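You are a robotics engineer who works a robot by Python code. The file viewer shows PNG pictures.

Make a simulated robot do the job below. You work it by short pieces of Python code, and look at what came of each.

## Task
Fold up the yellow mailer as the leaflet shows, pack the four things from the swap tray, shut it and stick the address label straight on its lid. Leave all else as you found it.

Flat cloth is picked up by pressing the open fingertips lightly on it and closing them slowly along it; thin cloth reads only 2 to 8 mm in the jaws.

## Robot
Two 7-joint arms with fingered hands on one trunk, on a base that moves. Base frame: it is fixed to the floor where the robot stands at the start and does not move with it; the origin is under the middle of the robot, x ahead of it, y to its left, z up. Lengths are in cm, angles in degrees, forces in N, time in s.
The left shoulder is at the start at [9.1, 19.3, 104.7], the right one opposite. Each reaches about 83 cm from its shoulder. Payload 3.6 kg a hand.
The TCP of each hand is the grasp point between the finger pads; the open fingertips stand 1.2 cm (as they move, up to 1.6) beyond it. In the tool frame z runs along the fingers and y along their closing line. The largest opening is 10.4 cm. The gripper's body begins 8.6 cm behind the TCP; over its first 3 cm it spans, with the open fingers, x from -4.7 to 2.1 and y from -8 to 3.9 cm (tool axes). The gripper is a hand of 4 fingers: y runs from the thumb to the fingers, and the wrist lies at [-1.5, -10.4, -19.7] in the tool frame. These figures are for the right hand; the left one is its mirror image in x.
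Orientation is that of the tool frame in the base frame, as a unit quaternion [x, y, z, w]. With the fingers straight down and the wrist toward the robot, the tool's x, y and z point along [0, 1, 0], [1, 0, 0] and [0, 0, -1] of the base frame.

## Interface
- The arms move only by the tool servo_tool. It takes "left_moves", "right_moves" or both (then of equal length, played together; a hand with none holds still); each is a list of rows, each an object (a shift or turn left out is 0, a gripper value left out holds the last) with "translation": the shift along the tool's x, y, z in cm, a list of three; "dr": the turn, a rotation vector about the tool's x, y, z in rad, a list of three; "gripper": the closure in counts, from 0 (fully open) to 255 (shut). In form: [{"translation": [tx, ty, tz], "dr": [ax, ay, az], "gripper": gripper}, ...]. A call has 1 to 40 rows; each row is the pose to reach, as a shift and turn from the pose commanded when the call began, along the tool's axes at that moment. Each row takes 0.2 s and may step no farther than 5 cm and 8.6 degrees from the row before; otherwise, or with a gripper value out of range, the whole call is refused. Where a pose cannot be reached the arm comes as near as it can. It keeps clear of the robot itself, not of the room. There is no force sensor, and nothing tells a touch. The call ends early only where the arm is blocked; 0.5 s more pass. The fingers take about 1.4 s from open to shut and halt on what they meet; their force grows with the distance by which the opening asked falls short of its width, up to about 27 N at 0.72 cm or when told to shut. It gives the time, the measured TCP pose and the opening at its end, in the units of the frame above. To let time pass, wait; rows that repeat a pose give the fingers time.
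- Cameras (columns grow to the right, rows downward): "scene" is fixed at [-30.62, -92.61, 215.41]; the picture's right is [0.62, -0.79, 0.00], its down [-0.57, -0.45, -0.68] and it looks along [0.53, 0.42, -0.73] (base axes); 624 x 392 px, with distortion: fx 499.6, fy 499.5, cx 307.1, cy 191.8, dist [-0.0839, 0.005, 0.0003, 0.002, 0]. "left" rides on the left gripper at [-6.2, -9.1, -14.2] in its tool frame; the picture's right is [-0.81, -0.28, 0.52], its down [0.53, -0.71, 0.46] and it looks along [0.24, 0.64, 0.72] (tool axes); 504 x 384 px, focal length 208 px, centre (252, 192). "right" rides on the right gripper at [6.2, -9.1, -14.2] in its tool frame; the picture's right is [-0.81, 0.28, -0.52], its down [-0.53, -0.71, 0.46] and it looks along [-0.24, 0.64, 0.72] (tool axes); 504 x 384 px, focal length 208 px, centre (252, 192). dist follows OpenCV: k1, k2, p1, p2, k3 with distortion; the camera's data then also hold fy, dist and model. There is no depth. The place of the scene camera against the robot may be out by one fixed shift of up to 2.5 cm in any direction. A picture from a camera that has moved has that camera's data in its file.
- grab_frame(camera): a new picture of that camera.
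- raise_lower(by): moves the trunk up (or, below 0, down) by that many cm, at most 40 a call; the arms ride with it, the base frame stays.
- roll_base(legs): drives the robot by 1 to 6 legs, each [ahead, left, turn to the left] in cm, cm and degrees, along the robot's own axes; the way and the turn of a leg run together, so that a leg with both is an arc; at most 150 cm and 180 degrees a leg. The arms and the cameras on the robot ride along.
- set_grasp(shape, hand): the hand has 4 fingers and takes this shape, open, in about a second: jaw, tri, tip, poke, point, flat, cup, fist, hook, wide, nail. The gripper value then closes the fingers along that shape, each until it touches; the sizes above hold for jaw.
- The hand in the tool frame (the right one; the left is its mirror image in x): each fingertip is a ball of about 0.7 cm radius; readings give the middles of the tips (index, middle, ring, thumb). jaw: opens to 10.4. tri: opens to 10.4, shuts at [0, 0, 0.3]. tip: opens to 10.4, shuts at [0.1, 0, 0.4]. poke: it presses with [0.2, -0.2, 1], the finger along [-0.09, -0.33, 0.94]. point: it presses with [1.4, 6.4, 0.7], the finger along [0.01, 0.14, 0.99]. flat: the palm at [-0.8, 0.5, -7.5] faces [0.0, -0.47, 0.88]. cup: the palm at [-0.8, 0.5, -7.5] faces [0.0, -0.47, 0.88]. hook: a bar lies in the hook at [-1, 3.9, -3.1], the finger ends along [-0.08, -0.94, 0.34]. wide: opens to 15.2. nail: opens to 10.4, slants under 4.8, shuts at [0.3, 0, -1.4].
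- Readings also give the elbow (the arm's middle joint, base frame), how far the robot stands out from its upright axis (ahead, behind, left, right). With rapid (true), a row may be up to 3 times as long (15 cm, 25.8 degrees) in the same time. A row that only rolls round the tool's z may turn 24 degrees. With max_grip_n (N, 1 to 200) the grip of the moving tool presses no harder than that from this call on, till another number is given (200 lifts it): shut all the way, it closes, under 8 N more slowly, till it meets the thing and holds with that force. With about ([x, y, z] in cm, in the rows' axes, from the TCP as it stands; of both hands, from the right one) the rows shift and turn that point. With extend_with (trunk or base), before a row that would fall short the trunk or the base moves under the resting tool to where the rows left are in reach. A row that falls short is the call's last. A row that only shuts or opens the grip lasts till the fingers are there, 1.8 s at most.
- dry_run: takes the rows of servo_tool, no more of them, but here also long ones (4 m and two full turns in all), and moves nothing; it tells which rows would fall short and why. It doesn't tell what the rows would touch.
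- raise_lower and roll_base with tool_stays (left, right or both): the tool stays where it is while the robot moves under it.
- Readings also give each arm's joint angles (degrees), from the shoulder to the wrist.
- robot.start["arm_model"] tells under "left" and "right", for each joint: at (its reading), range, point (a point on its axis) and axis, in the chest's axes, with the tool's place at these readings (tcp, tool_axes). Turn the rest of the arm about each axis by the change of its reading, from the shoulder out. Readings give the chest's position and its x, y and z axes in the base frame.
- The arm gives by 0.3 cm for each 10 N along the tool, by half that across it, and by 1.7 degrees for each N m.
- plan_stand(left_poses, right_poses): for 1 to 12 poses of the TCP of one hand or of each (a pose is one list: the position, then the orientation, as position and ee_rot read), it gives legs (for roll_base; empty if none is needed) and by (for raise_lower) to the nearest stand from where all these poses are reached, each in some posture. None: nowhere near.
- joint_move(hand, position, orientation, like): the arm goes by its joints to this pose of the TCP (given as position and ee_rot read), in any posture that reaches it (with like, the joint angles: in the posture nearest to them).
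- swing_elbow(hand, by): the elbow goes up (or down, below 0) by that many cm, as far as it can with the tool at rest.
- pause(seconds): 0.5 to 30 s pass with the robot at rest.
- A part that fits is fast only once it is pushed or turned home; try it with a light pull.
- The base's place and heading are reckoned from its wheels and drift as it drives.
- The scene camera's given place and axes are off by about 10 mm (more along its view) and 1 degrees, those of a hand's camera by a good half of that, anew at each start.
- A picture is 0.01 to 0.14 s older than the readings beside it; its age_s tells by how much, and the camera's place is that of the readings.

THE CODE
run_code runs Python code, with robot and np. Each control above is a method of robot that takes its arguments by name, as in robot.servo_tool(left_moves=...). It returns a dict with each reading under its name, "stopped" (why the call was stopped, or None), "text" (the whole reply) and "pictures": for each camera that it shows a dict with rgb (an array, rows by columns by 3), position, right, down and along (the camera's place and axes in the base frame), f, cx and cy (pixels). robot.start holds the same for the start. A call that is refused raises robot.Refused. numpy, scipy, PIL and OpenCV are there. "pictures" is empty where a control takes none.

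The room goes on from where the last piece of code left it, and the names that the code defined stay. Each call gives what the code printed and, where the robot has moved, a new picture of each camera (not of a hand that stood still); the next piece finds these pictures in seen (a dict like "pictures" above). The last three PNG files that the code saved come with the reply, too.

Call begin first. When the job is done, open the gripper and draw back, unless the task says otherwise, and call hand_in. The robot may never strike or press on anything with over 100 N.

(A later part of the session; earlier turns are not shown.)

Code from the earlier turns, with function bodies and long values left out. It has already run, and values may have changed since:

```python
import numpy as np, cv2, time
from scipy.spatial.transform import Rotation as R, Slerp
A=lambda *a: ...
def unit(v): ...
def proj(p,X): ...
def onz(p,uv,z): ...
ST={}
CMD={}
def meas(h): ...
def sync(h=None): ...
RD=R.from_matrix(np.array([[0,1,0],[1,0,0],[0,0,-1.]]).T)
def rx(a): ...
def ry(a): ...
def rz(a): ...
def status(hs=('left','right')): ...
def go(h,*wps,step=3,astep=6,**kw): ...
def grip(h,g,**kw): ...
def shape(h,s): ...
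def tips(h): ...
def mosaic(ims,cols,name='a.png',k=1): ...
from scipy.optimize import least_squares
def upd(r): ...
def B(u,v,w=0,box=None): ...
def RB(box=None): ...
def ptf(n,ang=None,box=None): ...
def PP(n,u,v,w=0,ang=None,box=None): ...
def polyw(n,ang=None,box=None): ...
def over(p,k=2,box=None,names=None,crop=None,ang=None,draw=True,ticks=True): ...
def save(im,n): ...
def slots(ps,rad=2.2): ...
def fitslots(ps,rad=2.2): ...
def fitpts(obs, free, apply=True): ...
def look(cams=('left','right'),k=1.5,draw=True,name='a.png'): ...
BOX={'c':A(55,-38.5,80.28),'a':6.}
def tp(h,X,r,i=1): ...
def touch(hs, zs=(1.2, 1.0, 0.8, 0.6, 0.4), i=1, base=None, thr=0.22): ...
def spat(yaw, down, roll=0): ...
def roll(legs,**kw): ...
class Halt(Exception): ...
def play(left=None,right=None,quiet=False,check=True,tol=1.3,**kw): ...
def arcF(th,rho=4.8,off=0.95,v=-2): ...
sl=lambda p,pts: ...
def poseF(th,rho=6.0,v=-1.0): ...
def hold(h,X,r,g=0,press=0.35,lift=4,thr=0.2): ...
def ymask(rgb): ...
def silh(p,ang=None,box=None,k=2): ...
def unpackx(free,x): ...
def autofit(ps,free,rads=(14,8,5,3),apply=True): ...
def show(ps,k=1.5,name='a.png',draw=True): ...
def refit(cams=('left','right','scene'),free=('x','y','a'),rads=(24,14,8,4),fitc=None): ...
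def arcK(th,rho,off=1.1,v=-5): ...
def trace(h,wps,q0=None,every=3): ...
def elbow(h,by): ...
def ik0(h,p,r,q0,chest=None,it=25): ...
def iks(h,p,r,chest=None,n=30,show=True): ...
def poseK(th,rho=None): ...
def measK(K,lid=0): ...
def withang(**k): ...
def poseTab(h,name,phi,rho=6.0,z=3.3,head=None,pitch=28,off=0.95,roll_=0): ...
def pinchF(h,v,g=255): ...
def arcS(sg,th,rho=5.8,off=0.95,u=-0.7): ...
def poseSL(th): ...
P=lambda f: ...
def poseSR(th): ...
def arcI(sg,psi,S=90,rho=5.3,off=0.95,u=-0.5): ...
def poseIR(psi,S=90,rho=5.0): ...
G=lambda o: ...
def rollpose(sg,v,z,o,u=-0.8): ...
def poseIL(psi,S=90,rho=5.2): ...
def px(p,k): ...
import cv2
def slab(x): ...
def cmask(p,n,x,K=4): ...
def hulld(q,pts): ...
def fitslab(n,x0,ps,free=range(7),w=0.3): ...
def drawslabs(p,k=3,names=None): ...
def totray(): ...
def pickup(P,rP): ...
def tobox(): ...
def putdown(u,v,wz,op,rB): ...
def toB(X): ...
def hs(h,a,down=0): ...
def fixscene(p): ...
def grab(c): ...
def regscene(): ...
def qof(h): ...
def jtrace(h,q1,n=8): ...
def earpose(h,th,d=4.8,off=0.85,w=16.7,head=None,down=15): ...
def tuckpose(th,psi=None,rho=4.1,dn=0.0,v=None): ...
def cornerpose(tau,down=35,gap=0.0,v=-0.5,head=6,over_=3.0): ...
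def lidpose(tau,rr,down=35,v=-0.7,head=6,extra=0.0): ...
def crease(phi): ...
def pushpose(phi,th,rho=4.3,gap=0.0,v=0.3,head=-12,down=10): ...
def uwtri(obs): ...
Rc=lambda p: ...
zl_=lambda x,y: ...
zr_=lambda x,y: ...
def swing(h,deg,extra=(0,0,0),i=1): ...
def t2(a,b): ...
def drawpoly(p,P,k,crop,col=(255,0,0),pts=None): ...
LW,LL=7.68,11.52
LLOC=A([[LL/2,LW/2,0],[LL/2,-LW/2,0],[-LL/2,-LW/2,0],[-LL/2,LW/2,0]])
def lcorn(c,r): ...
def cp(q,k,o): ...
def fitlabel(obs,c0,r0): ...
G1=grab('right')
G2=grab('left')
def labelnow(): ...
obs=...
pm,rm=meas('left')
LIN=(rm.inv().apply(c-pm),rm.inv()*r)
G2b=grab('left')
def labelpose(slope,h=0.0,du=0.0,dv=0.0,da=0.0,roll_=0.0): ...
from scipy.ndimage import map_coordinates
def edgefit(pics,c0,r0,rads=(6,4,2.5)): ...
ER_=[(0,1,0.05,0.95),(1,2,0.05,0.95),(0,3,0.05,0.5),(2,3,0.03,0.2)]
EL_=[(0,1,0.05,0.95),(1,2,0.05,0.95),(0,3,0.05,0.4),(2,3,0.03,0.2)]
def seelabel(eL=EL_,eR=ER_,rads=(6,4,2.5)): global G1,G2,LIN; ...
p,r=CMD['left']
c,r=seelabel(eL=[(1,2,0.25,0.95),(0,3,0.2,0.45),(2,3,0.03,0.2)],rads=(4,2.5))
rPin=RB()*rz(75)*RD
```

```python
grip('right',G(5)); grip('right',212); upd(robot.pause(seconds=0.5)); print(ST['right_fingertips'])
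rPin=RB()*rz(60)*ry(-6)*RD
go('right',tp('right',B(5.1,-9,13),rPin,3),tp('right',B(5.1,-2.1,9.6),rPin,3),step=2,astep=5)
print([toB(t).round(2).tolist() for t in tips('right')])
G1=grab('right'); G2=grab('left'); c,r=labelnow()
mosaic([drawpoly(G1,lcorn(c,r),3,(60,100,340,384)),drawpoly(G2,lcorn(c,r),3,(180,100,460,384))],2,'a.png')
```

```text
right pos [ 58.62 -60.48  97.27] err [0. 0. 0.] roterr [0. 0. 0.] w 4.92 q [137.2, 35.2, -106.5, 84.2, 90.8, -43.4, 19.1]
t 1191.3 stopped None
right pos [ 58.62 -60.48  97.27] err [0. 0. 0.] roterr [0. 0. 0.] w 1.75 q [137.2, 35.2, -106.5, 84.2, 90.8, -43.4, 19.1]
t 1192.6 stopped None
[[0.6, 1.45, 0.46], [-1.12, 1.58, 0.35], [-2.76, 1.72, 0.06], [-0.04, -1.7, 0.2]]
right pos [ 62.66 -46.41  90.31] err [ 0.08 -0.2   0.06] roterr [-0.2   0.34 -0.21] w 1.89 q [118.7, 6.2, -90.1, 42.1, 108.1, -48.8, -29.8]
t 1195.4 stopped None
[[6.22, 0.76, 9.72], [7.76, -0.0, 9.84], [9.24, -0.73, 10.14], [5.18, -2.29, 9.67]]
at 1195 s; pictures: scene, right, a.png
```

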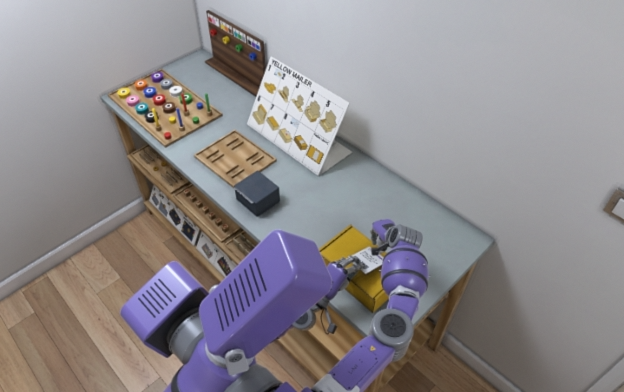

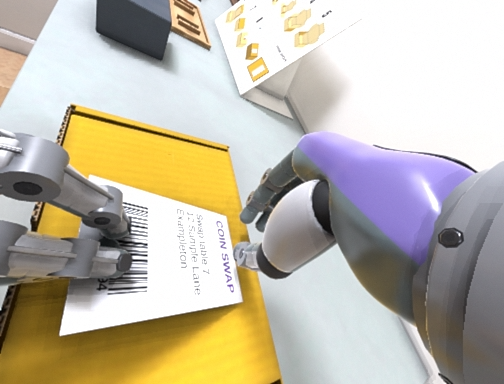

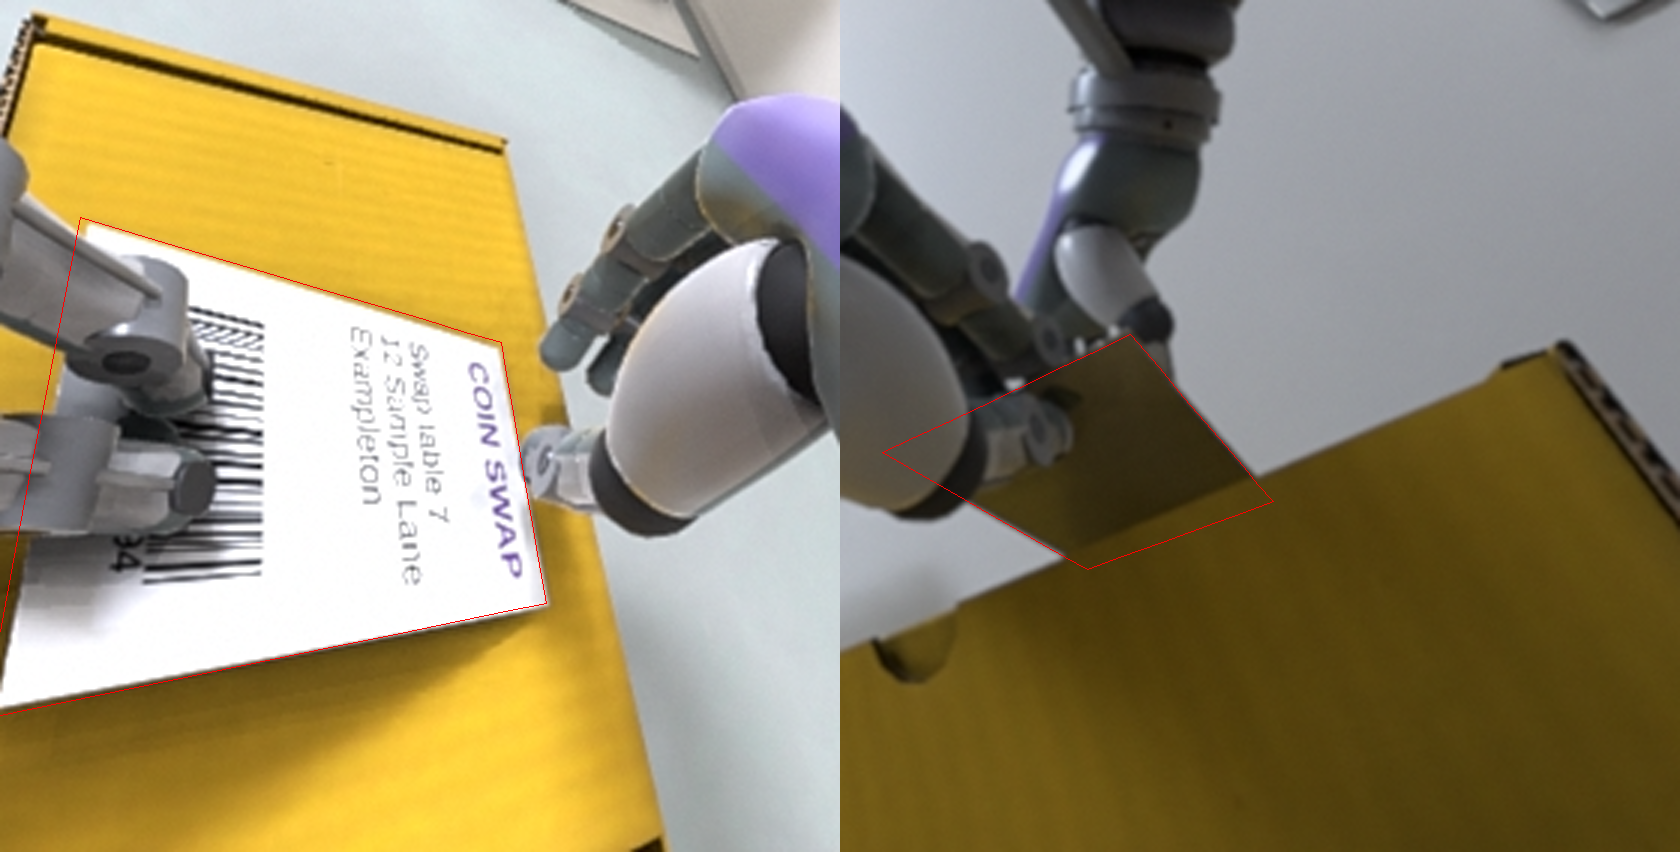

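```python
ER2=[(0,1,0.03,0.35),(0,1,0.7,0.97),(1,2,0.05,0.95),(0,3,0.05,0.95),(2,3,0.03,0.25)]; EL2=[(1,2,0.25,0.6),(0,3,0.2,0.45),(2,3,0.03,0.2)]
c,r=edgefit([(G1,ER2),(G2,EL2)],*labelnow(),rads=(6,4,2.5)); pm,rm=meas('left'); LIN=(rm.inv().apply(c-pm),rm.inv()*r)
for n,q,w in [('lab FL',(500,344),7.34),('lab FR',(548,607),7.34),('back',(512,165),7.33),('back',(560,380),7.33),('back',(615,620),7.33),('back',(660,815),7.33),('box BL',(506,141),7.45),('box FL',(36,12),7.45),('gapL',(50,44),7.3),('gapL',(495,149),7.3),('lid BR',(661,838),7.33),('front',(10,110),7.23)]:
    print(n,toB(onz(G1,cp(q,3,(60,100)),80.28+w)).round(2))
```

```text
n 95 med 0.13 corners [[5.7, 2.16, 7.3], [5.78, -5.52, 7.34], [-4.93, -5.62, 11.57], [-5.01, 2.06, 11.53]] ypr [ 0.51 21.56 -0.3 ]
lab FL [5.73 2.3  7.34]
lab FR [ 5.75 -5.54  7.34]
back [ 7.82 10.71  7.33]
back [7.8  1.07 7.33]
back [ 7.82 -6.21  7.33]
back [  7.85 -10.53   7.33]
box BL [ 7.71 11.92  7.45]
box FL [-7.44 11.99  7.45]
gapL [-6.99 11.    7.3 ]
gapL [ 7.18 11.43  7.3 ]
lid BR [  7.72 -10.93   7.33]
front [-7.38  8.3   7.23]
at 1195 s; pictures: none, as the robot has not moved
```

```python
p,r=CMD['left']; piv=meas('left')[0]; d=rz(-0.4)
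p1=p+RB().apply((0.15,-0.38,0)); r1=d*r
go('left',(p+A(0,0,0.25),r),(p1+A(0,0,0.25),r1),(p1,r1),step=0.15,quiet=True)
G1=grab('right'); G2=grab('left'); c,r=edgefit([(G1,ER2),(G2,EL2)],*labelnow(),rads=(6,4,2.5)); pm,rm=meas('left'); LIN=(rm.inv().apply(c-pm),rm.inv()*r)
mosaic([drawpoly(G1,lcorn(c,r),3,(50,100,330,384)),drawpoly(G2,lcorn(c,r),3,(180,100,460,384))],2,'a.png')
```

```text
n 96 med 0.38 corners [[6.1, 1.56, 7.74], [5.96, -6.1, 7.24], [-4.84, -6.17, 11.26], [-4.7, 1.5, 11.76]] ypr [ 0.34 20.43  4.02]
at 1197 s; pictures: scene, left, a.png
```

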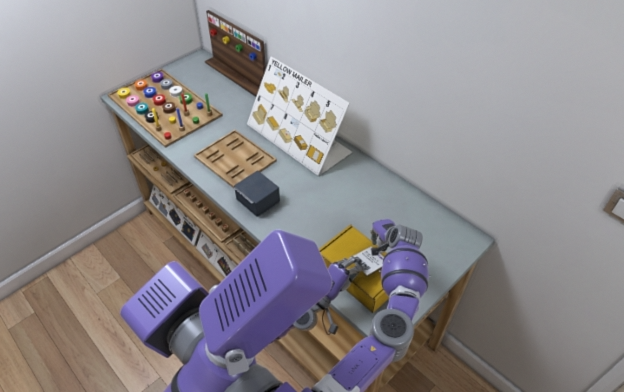

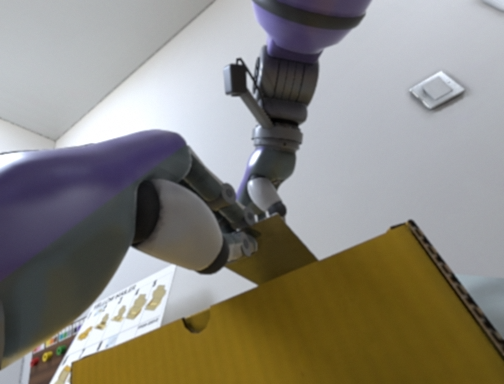

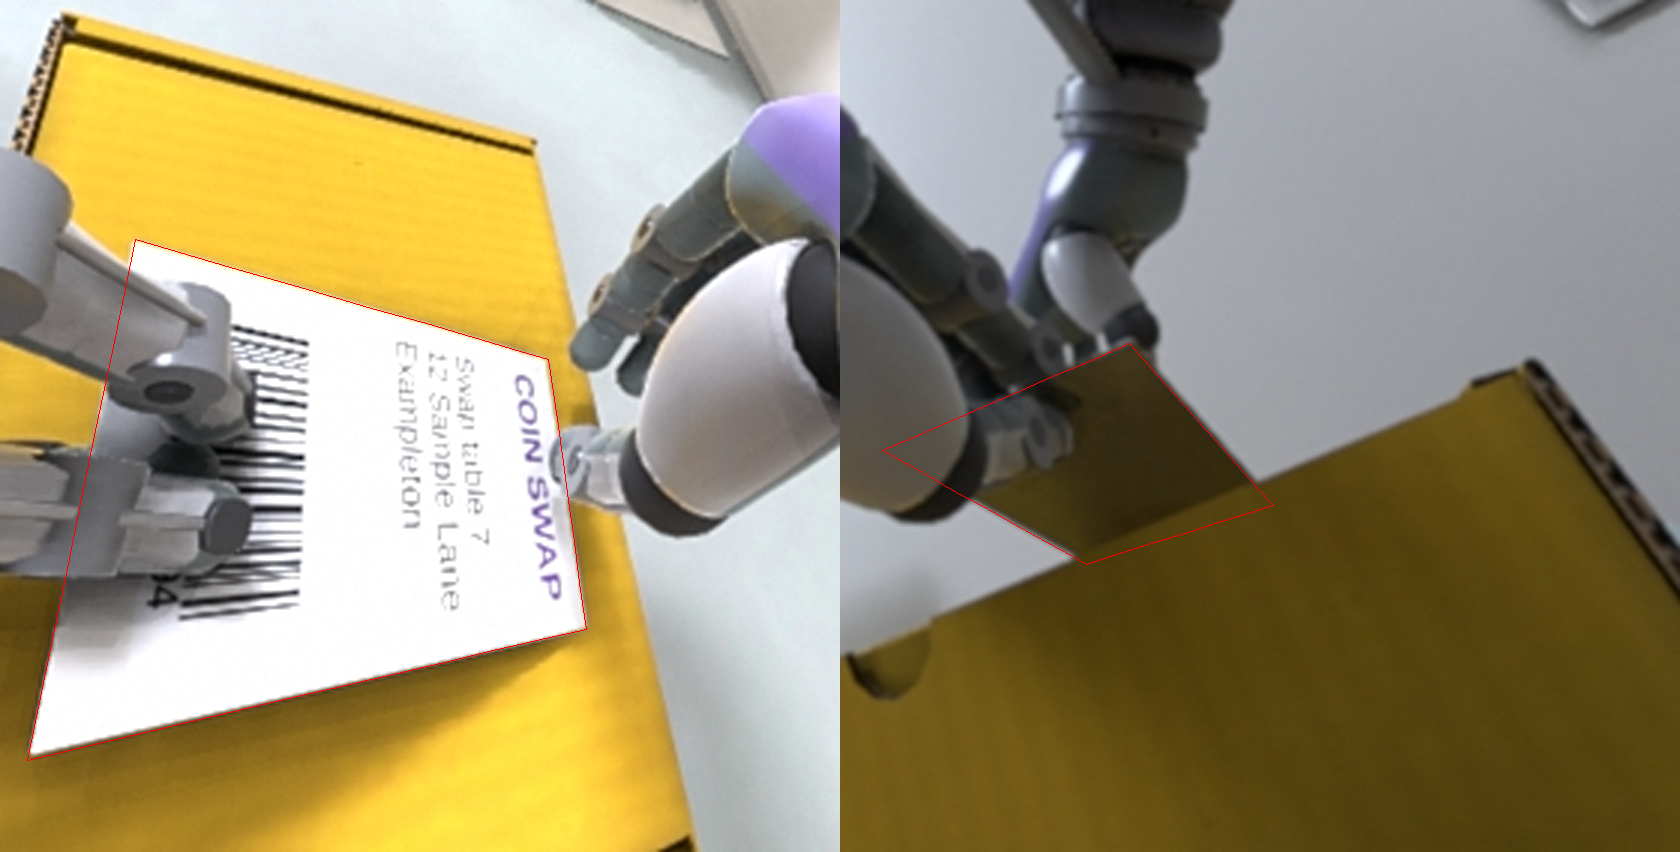

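```python
go('right',tp('right',B(5.3,-2.15,9.0),rPin,3),step=0.5,quiet=True)
for w in (8.7,8.5,8.3,8.15,8.0):
    go('right',tp('right',B(5.3,-2.15,w),rPin,3),quiet=True); print(w,toB(tips('right')[3]).round(2),(meas('right')[0]-CMD['right'][0]).round(2))
G1=grab('right'); G2=grab('left'); c,r=edgefit([(G1,ER2),(G2,EL2)],*labelnow(),rads=(6,4,2.5)); pm,rm=meas('left'); LIN=(rm.inv().apply(c-pm),rm.inv()*r)
mosaic([drawpoly(G1,lcorn(c,r),3,(30,100,310,384)),drawpoly(G2,lcorn(c,r),3,(180,100,460,384))],2,'a.png')
```

```text
8.7 [ 5.23 -2.12  8.64] [-0.05 -0.12  0.05]
8.5 [ 5.37 -2.16  8.59] [ 0.08 -0.01  0.08]
8.3 [ 5.37 -2.16  8.55] [ 0.08 -0.01  0.24]
8.15 [ 5.36 -2.27  8.57] [ 0.01 -0.01  0.27]
8.0 [ 5.35 -2.28  8.54] [-0.   -0.06  0.63]
n 91 med 0.13 corners [[5.73, 1.36, 7.35], [5.69, -6.32, 7.29], [-5.02, -6.31, 11.51], [-4.99, 1.37, 11.57]] ypr [-0.04 21.49  0.55]
at 1200 s; pictures: scene, right, a.png
```

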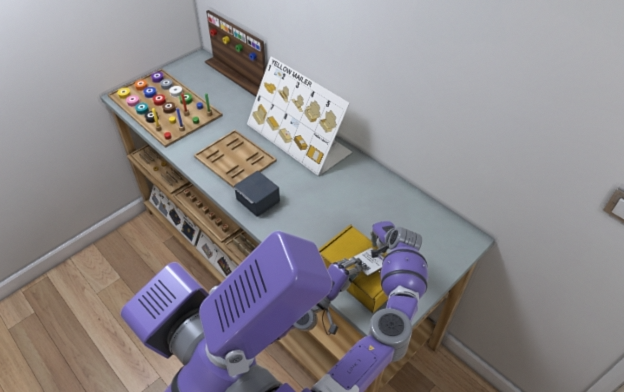

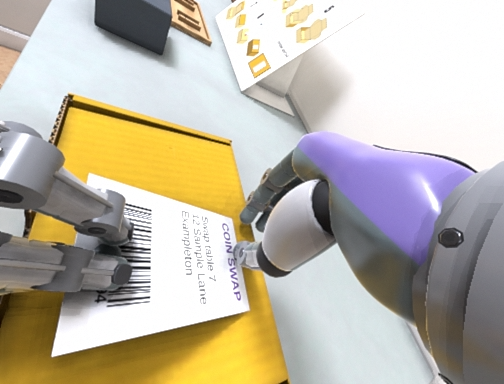

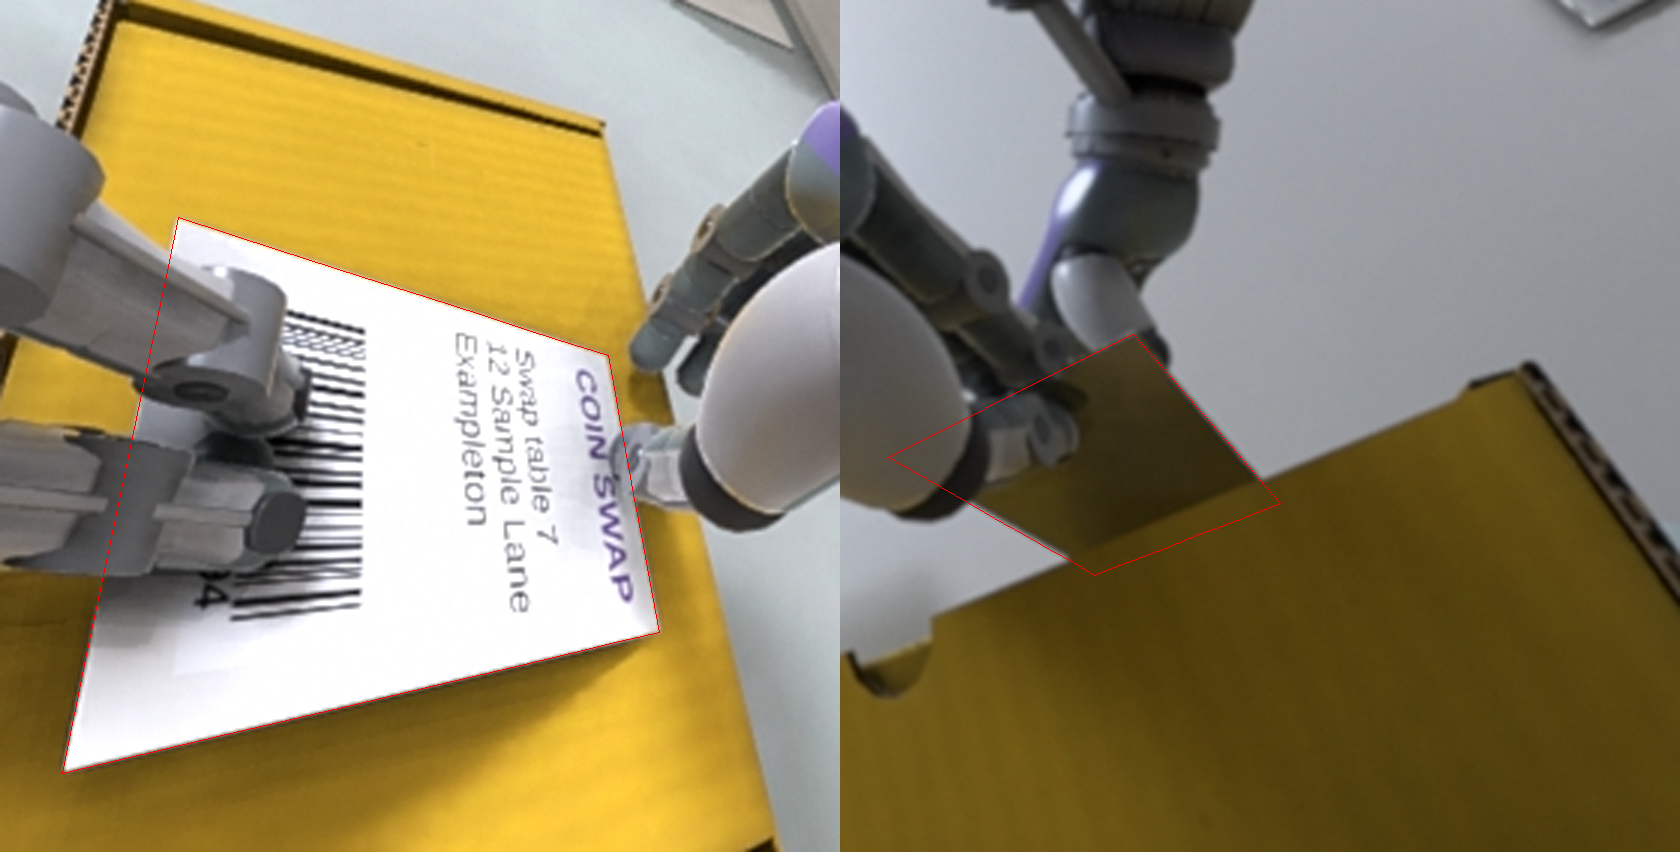

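```python
go('right',tp('right',B(5.3,-2.15,9.1),rPin,3),step=0.3,quiet=True)
p,r=CMD['left']; p1=p+RB().apply((0.15,0.33,0))
go('left',(p+A(0,0,0.25),r),(p1+A(0,0,0.25),r),(p1-A(0,0,0.05),r),step=0.15,quiet=True)
for w in (8.7,8.45,8.3,8.15):
    go('right',tp('right',B(5.4,-2.05,w),rPin,3),quiet=True); print(w,toB(tips('right')[3]).round(2),(meas('right')[0]-CMD['right'][0]).round(2))
G1=grab('right'); G2=grab('left'); c,r=edgefit([(G1,ER2),(G2,EL2)],*labelnow(),rads=(6,4,2.5)); pm,rm=meas('left'); LIN=(rm.inv().apply(c-pm),rm.inv()*r)
mosaic([drawpoly(G1,lcorn(c,r),3,(30,90,310,384)),drawpoly(G2,lcorn(c,r),3,(180,90,460,384))],2,'a.png')
```

```text
8.7 [ 5.37 -2.34  8.92] [ 0.03 -0.24  0.14]
8.45 [ 5.51 -2.26  8.61] [ 0.15 -0.13  0.14]
8.3 [ 5.49 -2.26  8.4 ] [ 0.09 -0.22  0.21]
8.15 [ 5.63 -2.24  8.64] [ 0.13 -0.25  0.43]
n 91 med 0.13 corners [[6.2, 1.31, 7.12], [5.99, -6.37, 7.09], [-4.75, -6.09, 11.25], [-4.54, 1.59, 11.28]] ypr [-1.5  21.17  0.2 ]
at 1206 s; pictures: scene, a.png
```

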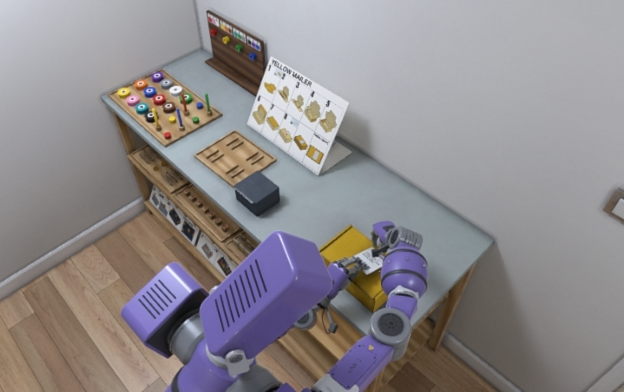

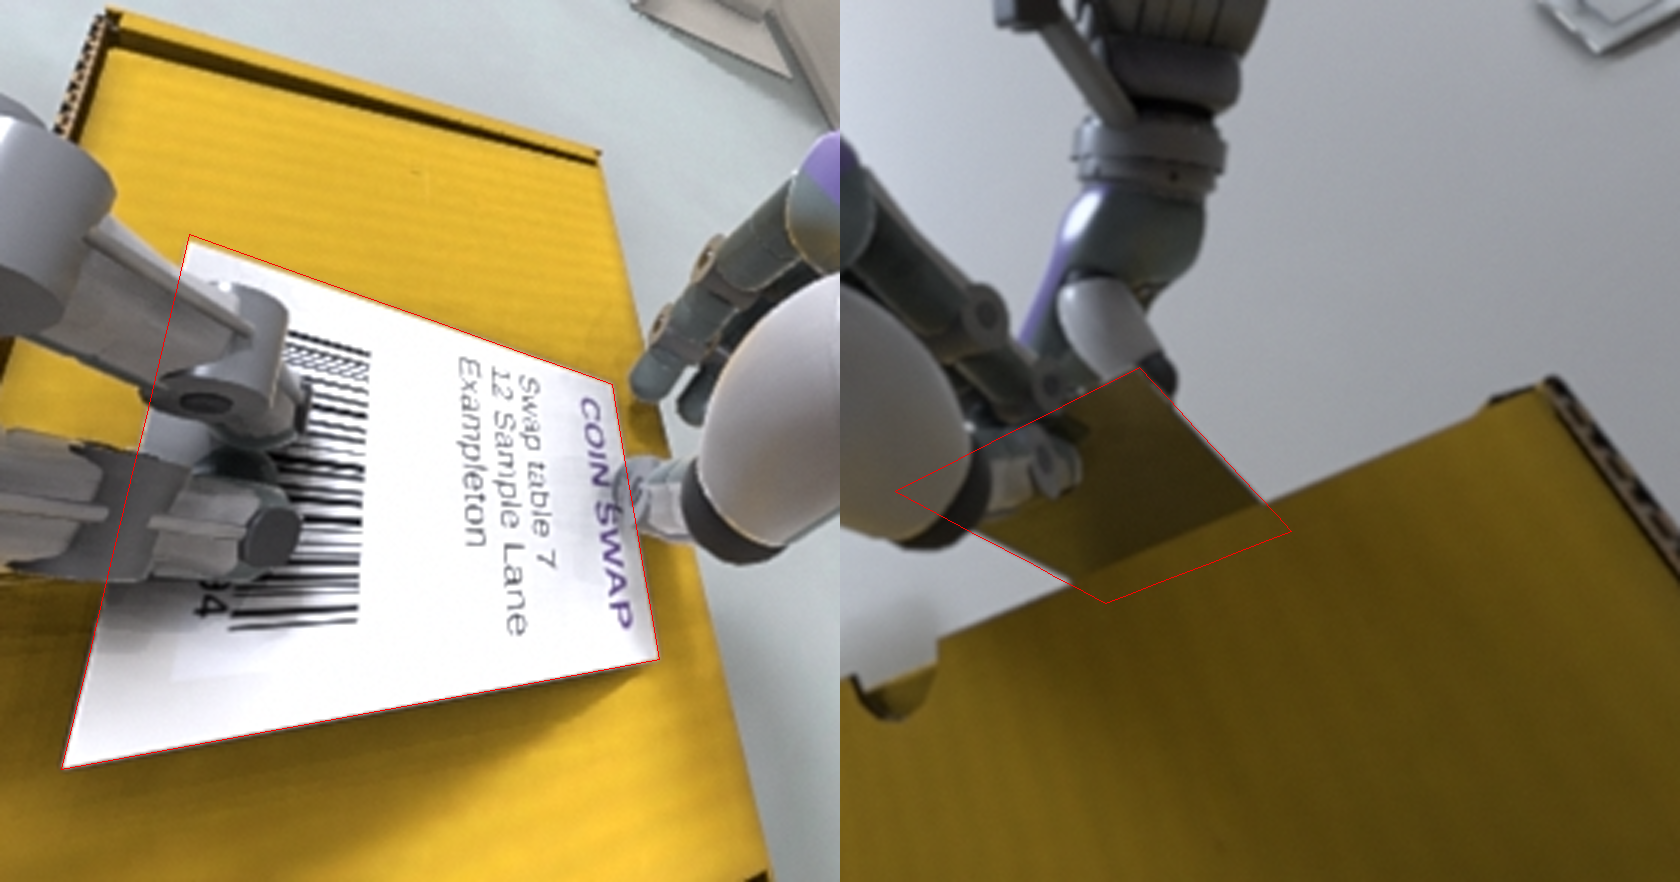

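```python
def lineedge(p,P0,P1,ch,ts,rad=5,thr=12):
    im=cv2.GaussianBlur(np.asarray(p['rgb'],np.float32),(0,0),0.6); out=[]
    for t in ts:
        s=proj(p,P0+(P1-P0)*t)[0]; e=proj(p,P0+(P1-P0)*(t+0.01))[0]
        if not(np.isfinite(s).all() and 8<s[0]<496 and 8<s[1]<376): continue
        d=unit(e-s); n=A(-d[1],d[0]); tt=np.arange(-rad-1,rad+1.01,0.25); pr=map_coordinates(im[...,ch],[s[1]+tt*n[1],s[0]+tt*n[0]],order=1)
        g=np.abs(pr[:-8]-pr[8:]); k=g.argmax()
        if g[k]<thr or k in (0,len(g)-1): continue
        w=np.clip(g-0.6*g[k],0,None)*(np.abs(np.arange(len(g))-k)<8); out.append(toB(onz(p,s+n*(tt[4:-4]*w).sum()/w.sum(),(P0+(P1-P0)*t)[2])))
    return np.array(out)
def relbox(p,c,r):
    bk=lineedge(p,B(7.8,10.5,7.33),B(7.8,-10.5,7.33),2,np.r_[np.linspace(0,0.3,8),np.linspace(0.72,1,8)]); kb=np.polyfit(bk[:,1],bk[:,0],1)
    lf=lineedge(p,B(-6.5,12,7.45),B(7,12,7.45),2,np.linspace(0,1,14)); kl=np.polyfit(lf[:,0],lf[:,1],1)
    P=lcorn(c,r); z=B(0,0,7.33)[2]; a=onz(p,proj(p,P[0])[0],z); b=onz(p,proj(p,P[1])[0],z)
    fe=lineedge(p,a,b,2,np.r_[np.linspace(0.03,0.25,6),np.linspace(0.62,0.97,8)],rad=3); kf=np.polyfit(fe[:,1],fe[:,0],1)
    m=(toB(a)+toB(b))/2
    print('back u %.2f yaw %.2f | left v %.2f yaw %.2f | label far u %.2f yaw %.2f, mid v %.2f'%(np.polyval(kb,-2),-np.degrees(kb[0]),np.polyval(kl,5),np.degrees(kl[0]),np.polyval(kf,-2),-np.degrees(kf[0]),m[1]))
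    print('gap to back %.2f (want 1.95), from left %.2f (want 14.15)'%(np.polyval(kb,-2)-np.polyval(kf,-2),np.polyval(kl,5)-m[1]))
relbox(G1,c,r)
```

```text
back u 7.67 yaw 0.42 | left v 11.75 yaw 0.26 | label far u 5.97 yaw -1.70, mid v -2.58
gap to back 1.70 (want 1.95), from left 14.34 (want 14.15)
at 1206 s; pictures: none, as the robot has not moved
```

```python
go('right',tp('right',B(5.3,-2.05,10),rPin,3),step=0.4,quiet=True)
p,r=CMD['left']; pL0=p.copy(); p1=p+RB().apply((-0.2,-0.1,0)); r1=rz(2.0)*r
go('left',(p+A(0,0,0.9),r),(p1+A(0,0,0.9),r1),step=0.25,astep=0.7,quiet=True)
def look2(rel=True):
    global G1,G2,LIN
    G1=grab('right'); G2=grab('left'); c,r=edgefit([(G1,ER2),(G2,EL2)],*labelnow(),rads=(8,5,2.5)); pm,rm=meas('left'); LIN=(rm.inv().apply(c-pm),rm.inv()*r)
    mosaic([drawpoly(G1,lcorn(c,r),3,(30,90,310,384)),drawpoly(G2,lcorn(c,r),3,(180,90,460,384))],2,'a.png')
    if rel: relbox(G1,c,r)
    return c,r
c,r=look2()
```

```text
n 96 med 0.12 corners [[5.87, 1.82, 8.17], [6.12, -5.85, 8.44], [-4.63, -6.06, 12.57], [-4.89, 1.61, 12.3]] ypr [ 1.12 21.02 -2.15]
back u 7.79 yaw 0.52 | left v 11.97 yaw 0.36 | label far u 6.63 yaw 3.26, mid v -1.77
gap to back 1.16 (want 1.95), from left 13.74 (want 14.15)
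at 1210 s; pictures: scene, right, left, a.png
```

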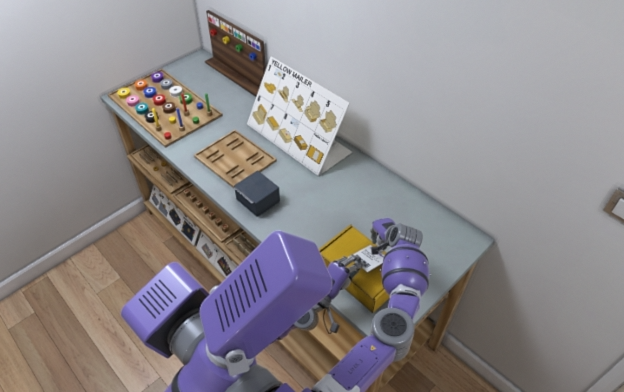

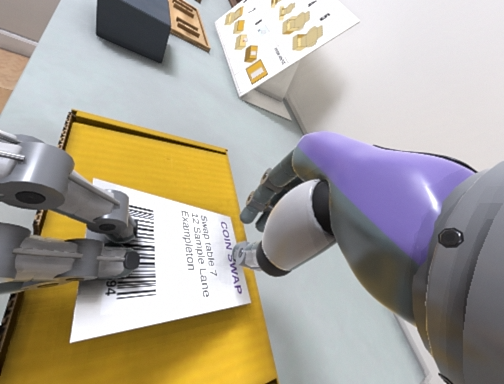

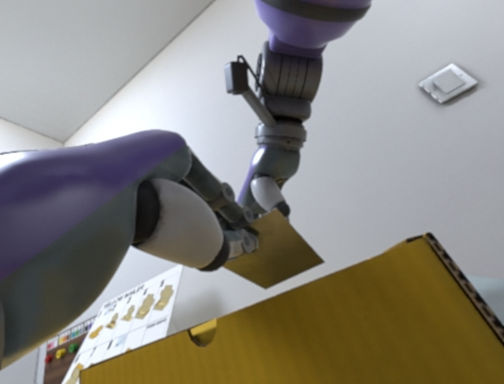

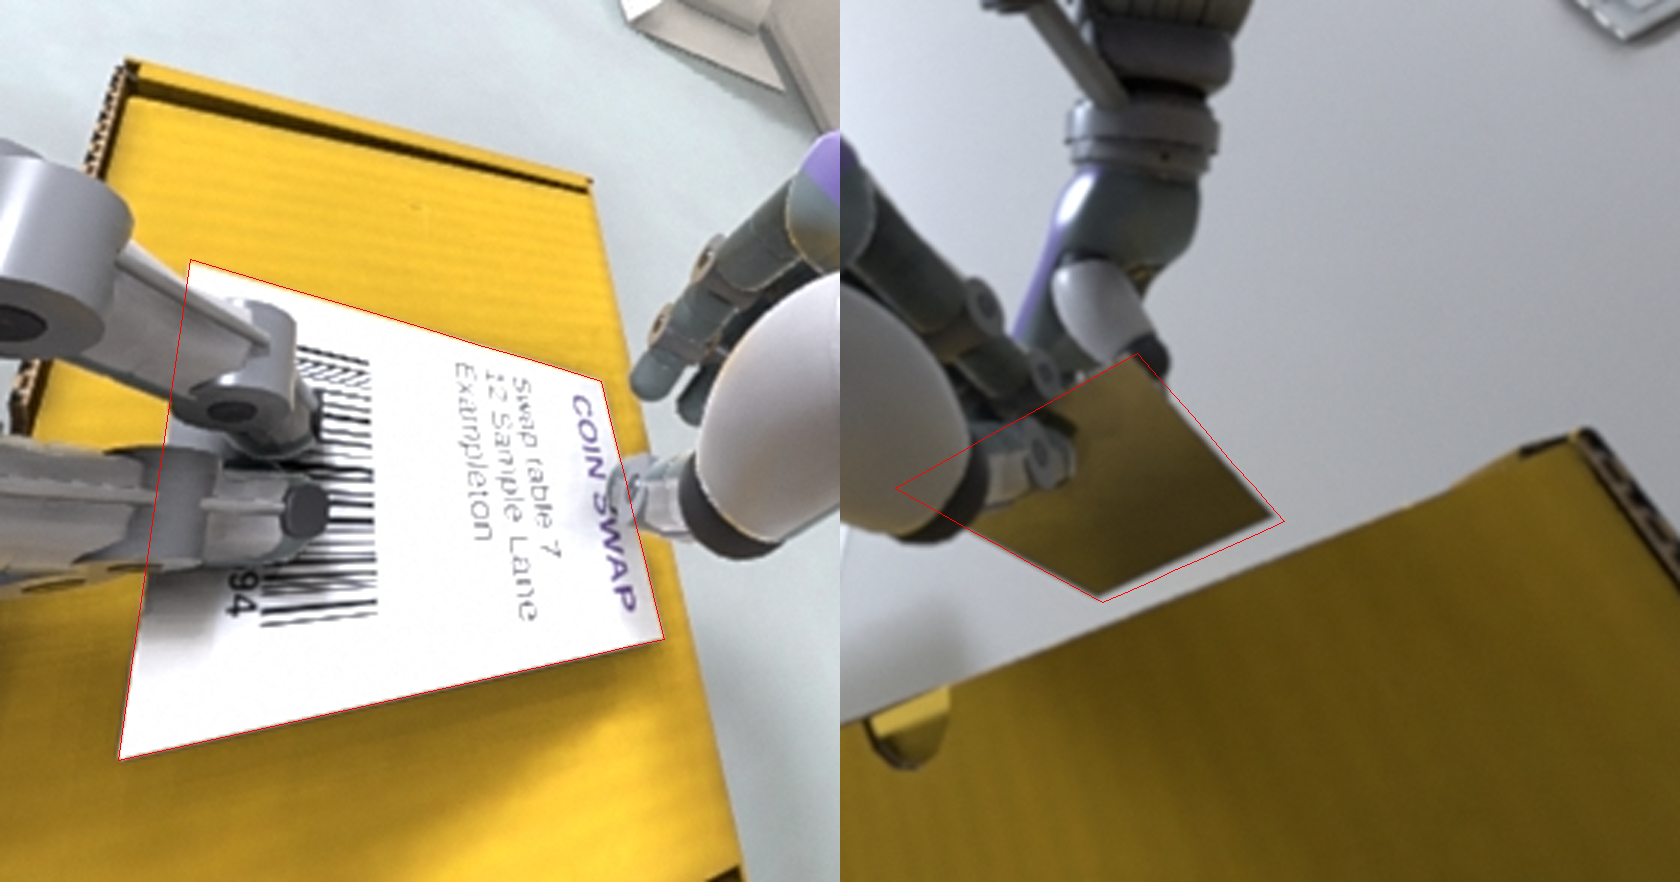

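```python
p,r=CMD['left']; p1=p+RB().apply((-0.1,0,0)); r1=rz(-0.5)*r
go('left',(p1-A(0,0,0.3),r1),(p1-A(0,0,1.0),r1),step=0.25,quiet=True)
for w in (9.2,8.7,8.45,8.3,8.15):
    go('right',tp('right',B(5.3,-2.0,w),rPin,3),quiet=True)
print(toB(tips('right')[3]).round(2),(meas('right')[0]-CMD['right'][0]).round(2))
c,r=look2()
```

```text
[ 5.18 -2.11  8.5 ] [-0.07 -0.1   0.2 ]
n 92 med 0.12 corners [[5.69, 1.88, 7.26], [5.93, -5.8, 7.23], [-4.85, -6.15, 11.29], [-5.09, 1.53, 11.31]] ypr [ 1.86 20.63  0.18]
back u 7.82 yaw 0.51 | left v 11.93 yaw 0.34 | label far u 5.75 yaw 1.90, mid v -1.98
gap to back 2.07 (want 1.95), from left 13.91 (want 14.15)
at 1213 s; pictures: scene, right, left, a.png
```

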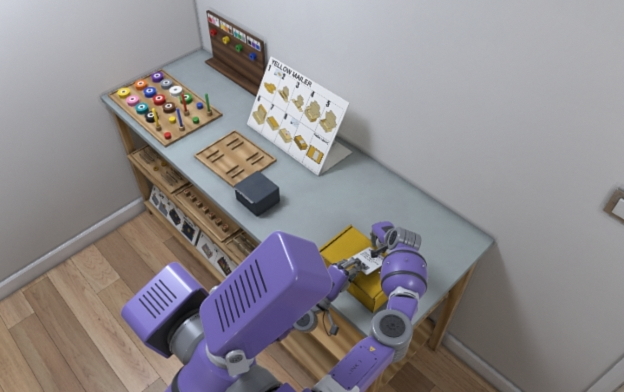

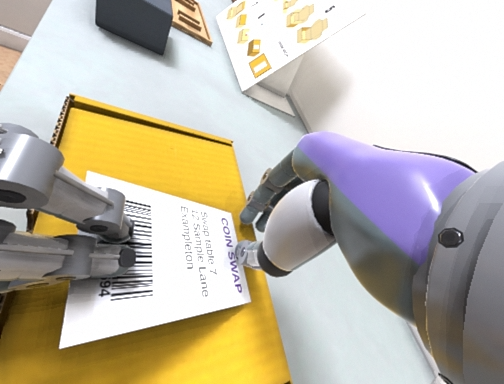

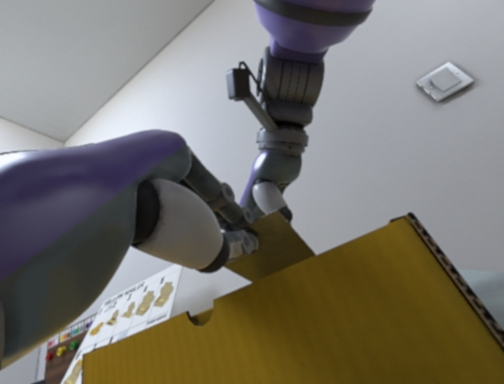

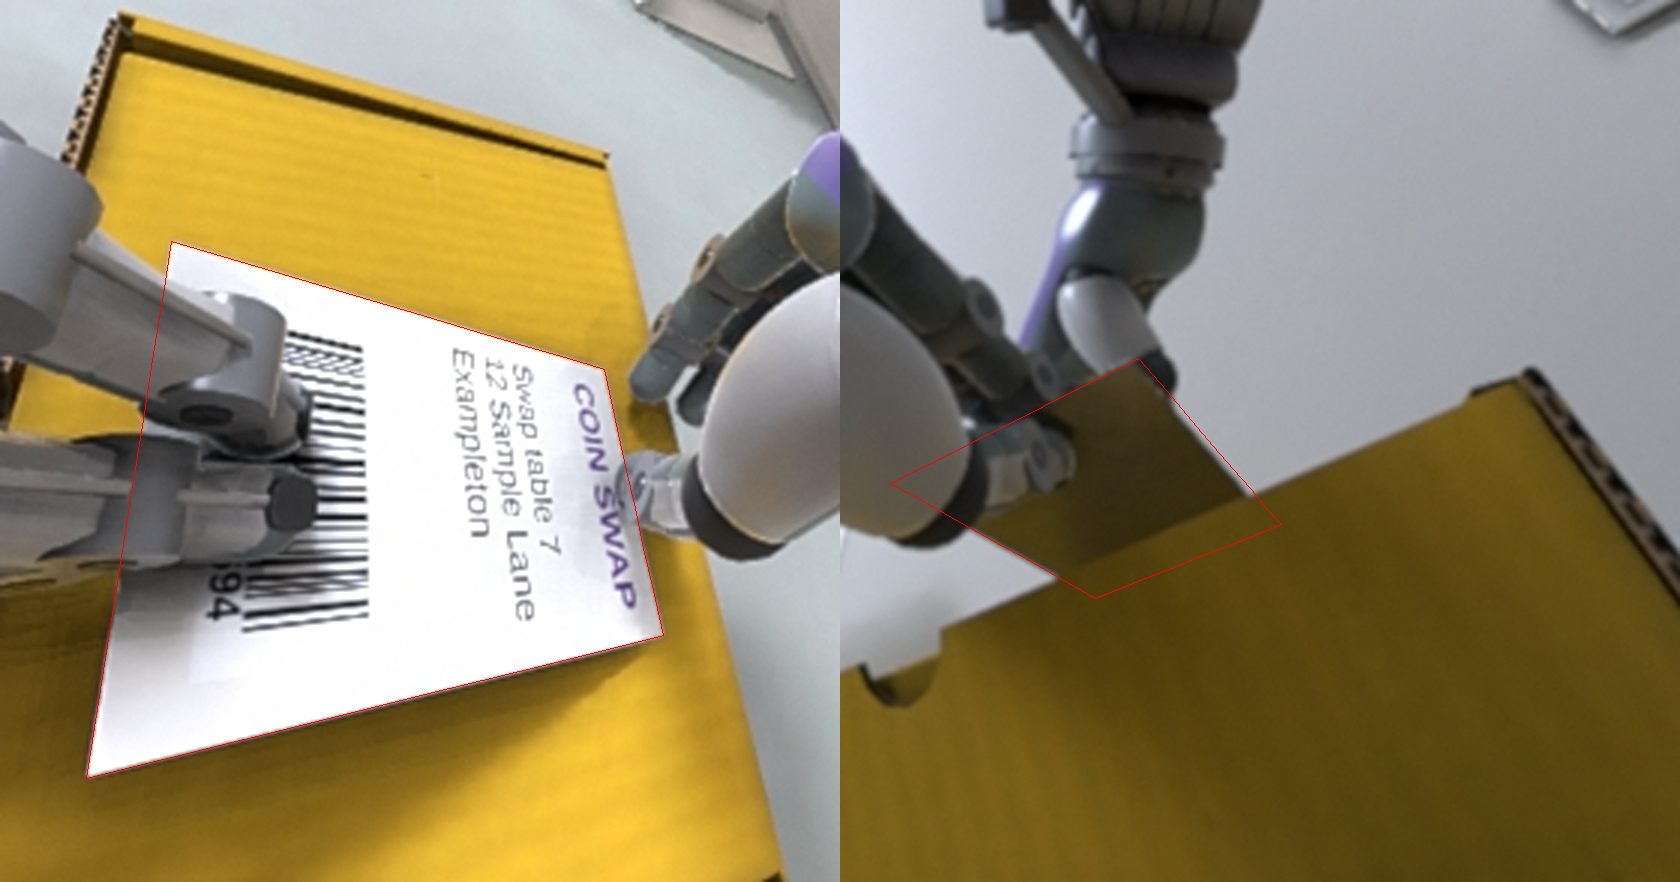

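```python
def swinglabel(deg):
    p,r=CMD['left']; piv=B(5.2,-2.0,7.4); d=rz(deg)
    go('left',(piv+d.apply(p-piv),d*r),step=0.1,astep=0.5,quiet=True)
swinglabel(-1.5); c,r=look2()
```

```text
n 95 med 0.15 corners [[5.73, 1.93, 7.25], [5.84, -5.75, 7.23], [-4.94, -5.91, 11.29], [-5.05, 1.76, 11.32]] ypr [ 0.86 20.67  0.17]
back u 7.88 yaw 0.45 | left v 11.95 yaw 0.29 | label far u 5.73 yaw 0.80, mid v -1.94
gap to back 2.15 (want 1.95), from left 13.89 (want 14.15)
at 1214 s; pictures: scene, a.png
```

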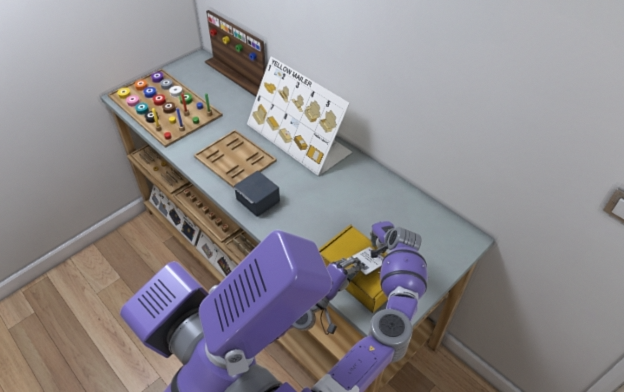

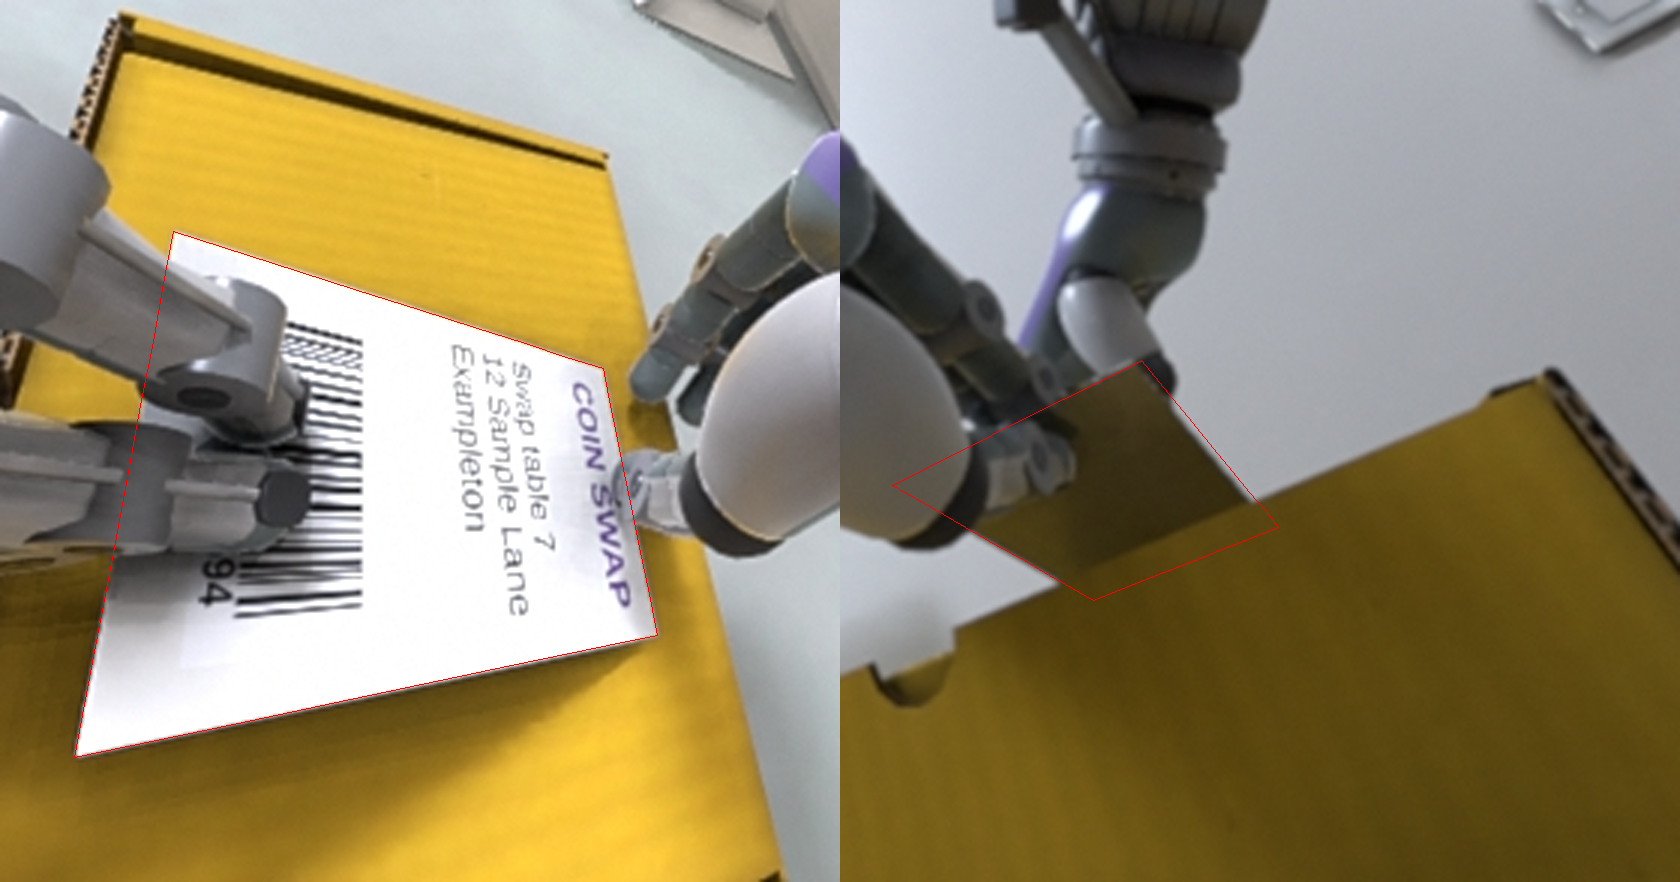

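```python
go('right',tp('right',B(5.3,-2.0,8.02),rPin,3),quiet=True)
p,r=CMD['left']
play(left=[(p,r,G(0.6)),(p+A(0,0,0.1),r,G(1.0)),(p+A(0,0,0.2),r,G(1.5)),(p+A(0,0,0.2),r,G(1.5))],quiet=True)
upd(robot.pause(seconds=0.5)); print(ST['left_fingertips'],[toB(t).round(2).tolist() for t in tips('left')])
Ga=grab('right'); Gb=grab('left')
go('left',(p+RB().apply((-1.6,0,0.1)),r),(p+RB().apply((-3.2,0,0.1)),r),step=0.2,quiet=True)
go('left',(p+RB().apply((-7,0,1.5)),r),step=1,quiet=True)
upd(robot.pause(seconds=0.5)); G1=grab('right'); G2=grab('left'); status()
mosaic([Ga,Gb,G1,G2],2,'a.png',k=1.5)
```

```text
[[-0.8, 1.46, 0.44], [0.85, 1.41, 0.43], [2.56, -0.73, -5.48], [-0.01, -1.62, 0.36]] [[-3.31, -2.9, 12.67], [-3.32, -1.26, 12.5], [-9.54, 0.42, 11.57], [-4.06, -2.34, 9.63]]
left pos [ 45.49 -47.26  92.65] err [-0.2  -0.13 -0.12] roterr [-0.07 -0.04 -0.02] w 1.4 q [36.7, 22.3, -46.1, 117.9, -90.4, -49.9, 96.7]
right pos [ 62.74 -46.18  88.92] err [0.02 0.09 0.16] roterr [-0.08  0.32 -0.21] w 1.91 q [118.0, 5.9, -92.1, 41.6, 109.9, -47.1, -30.8]
t 1223.7 stopped None
at 1224 s; pictures: scene, left, a.png
```

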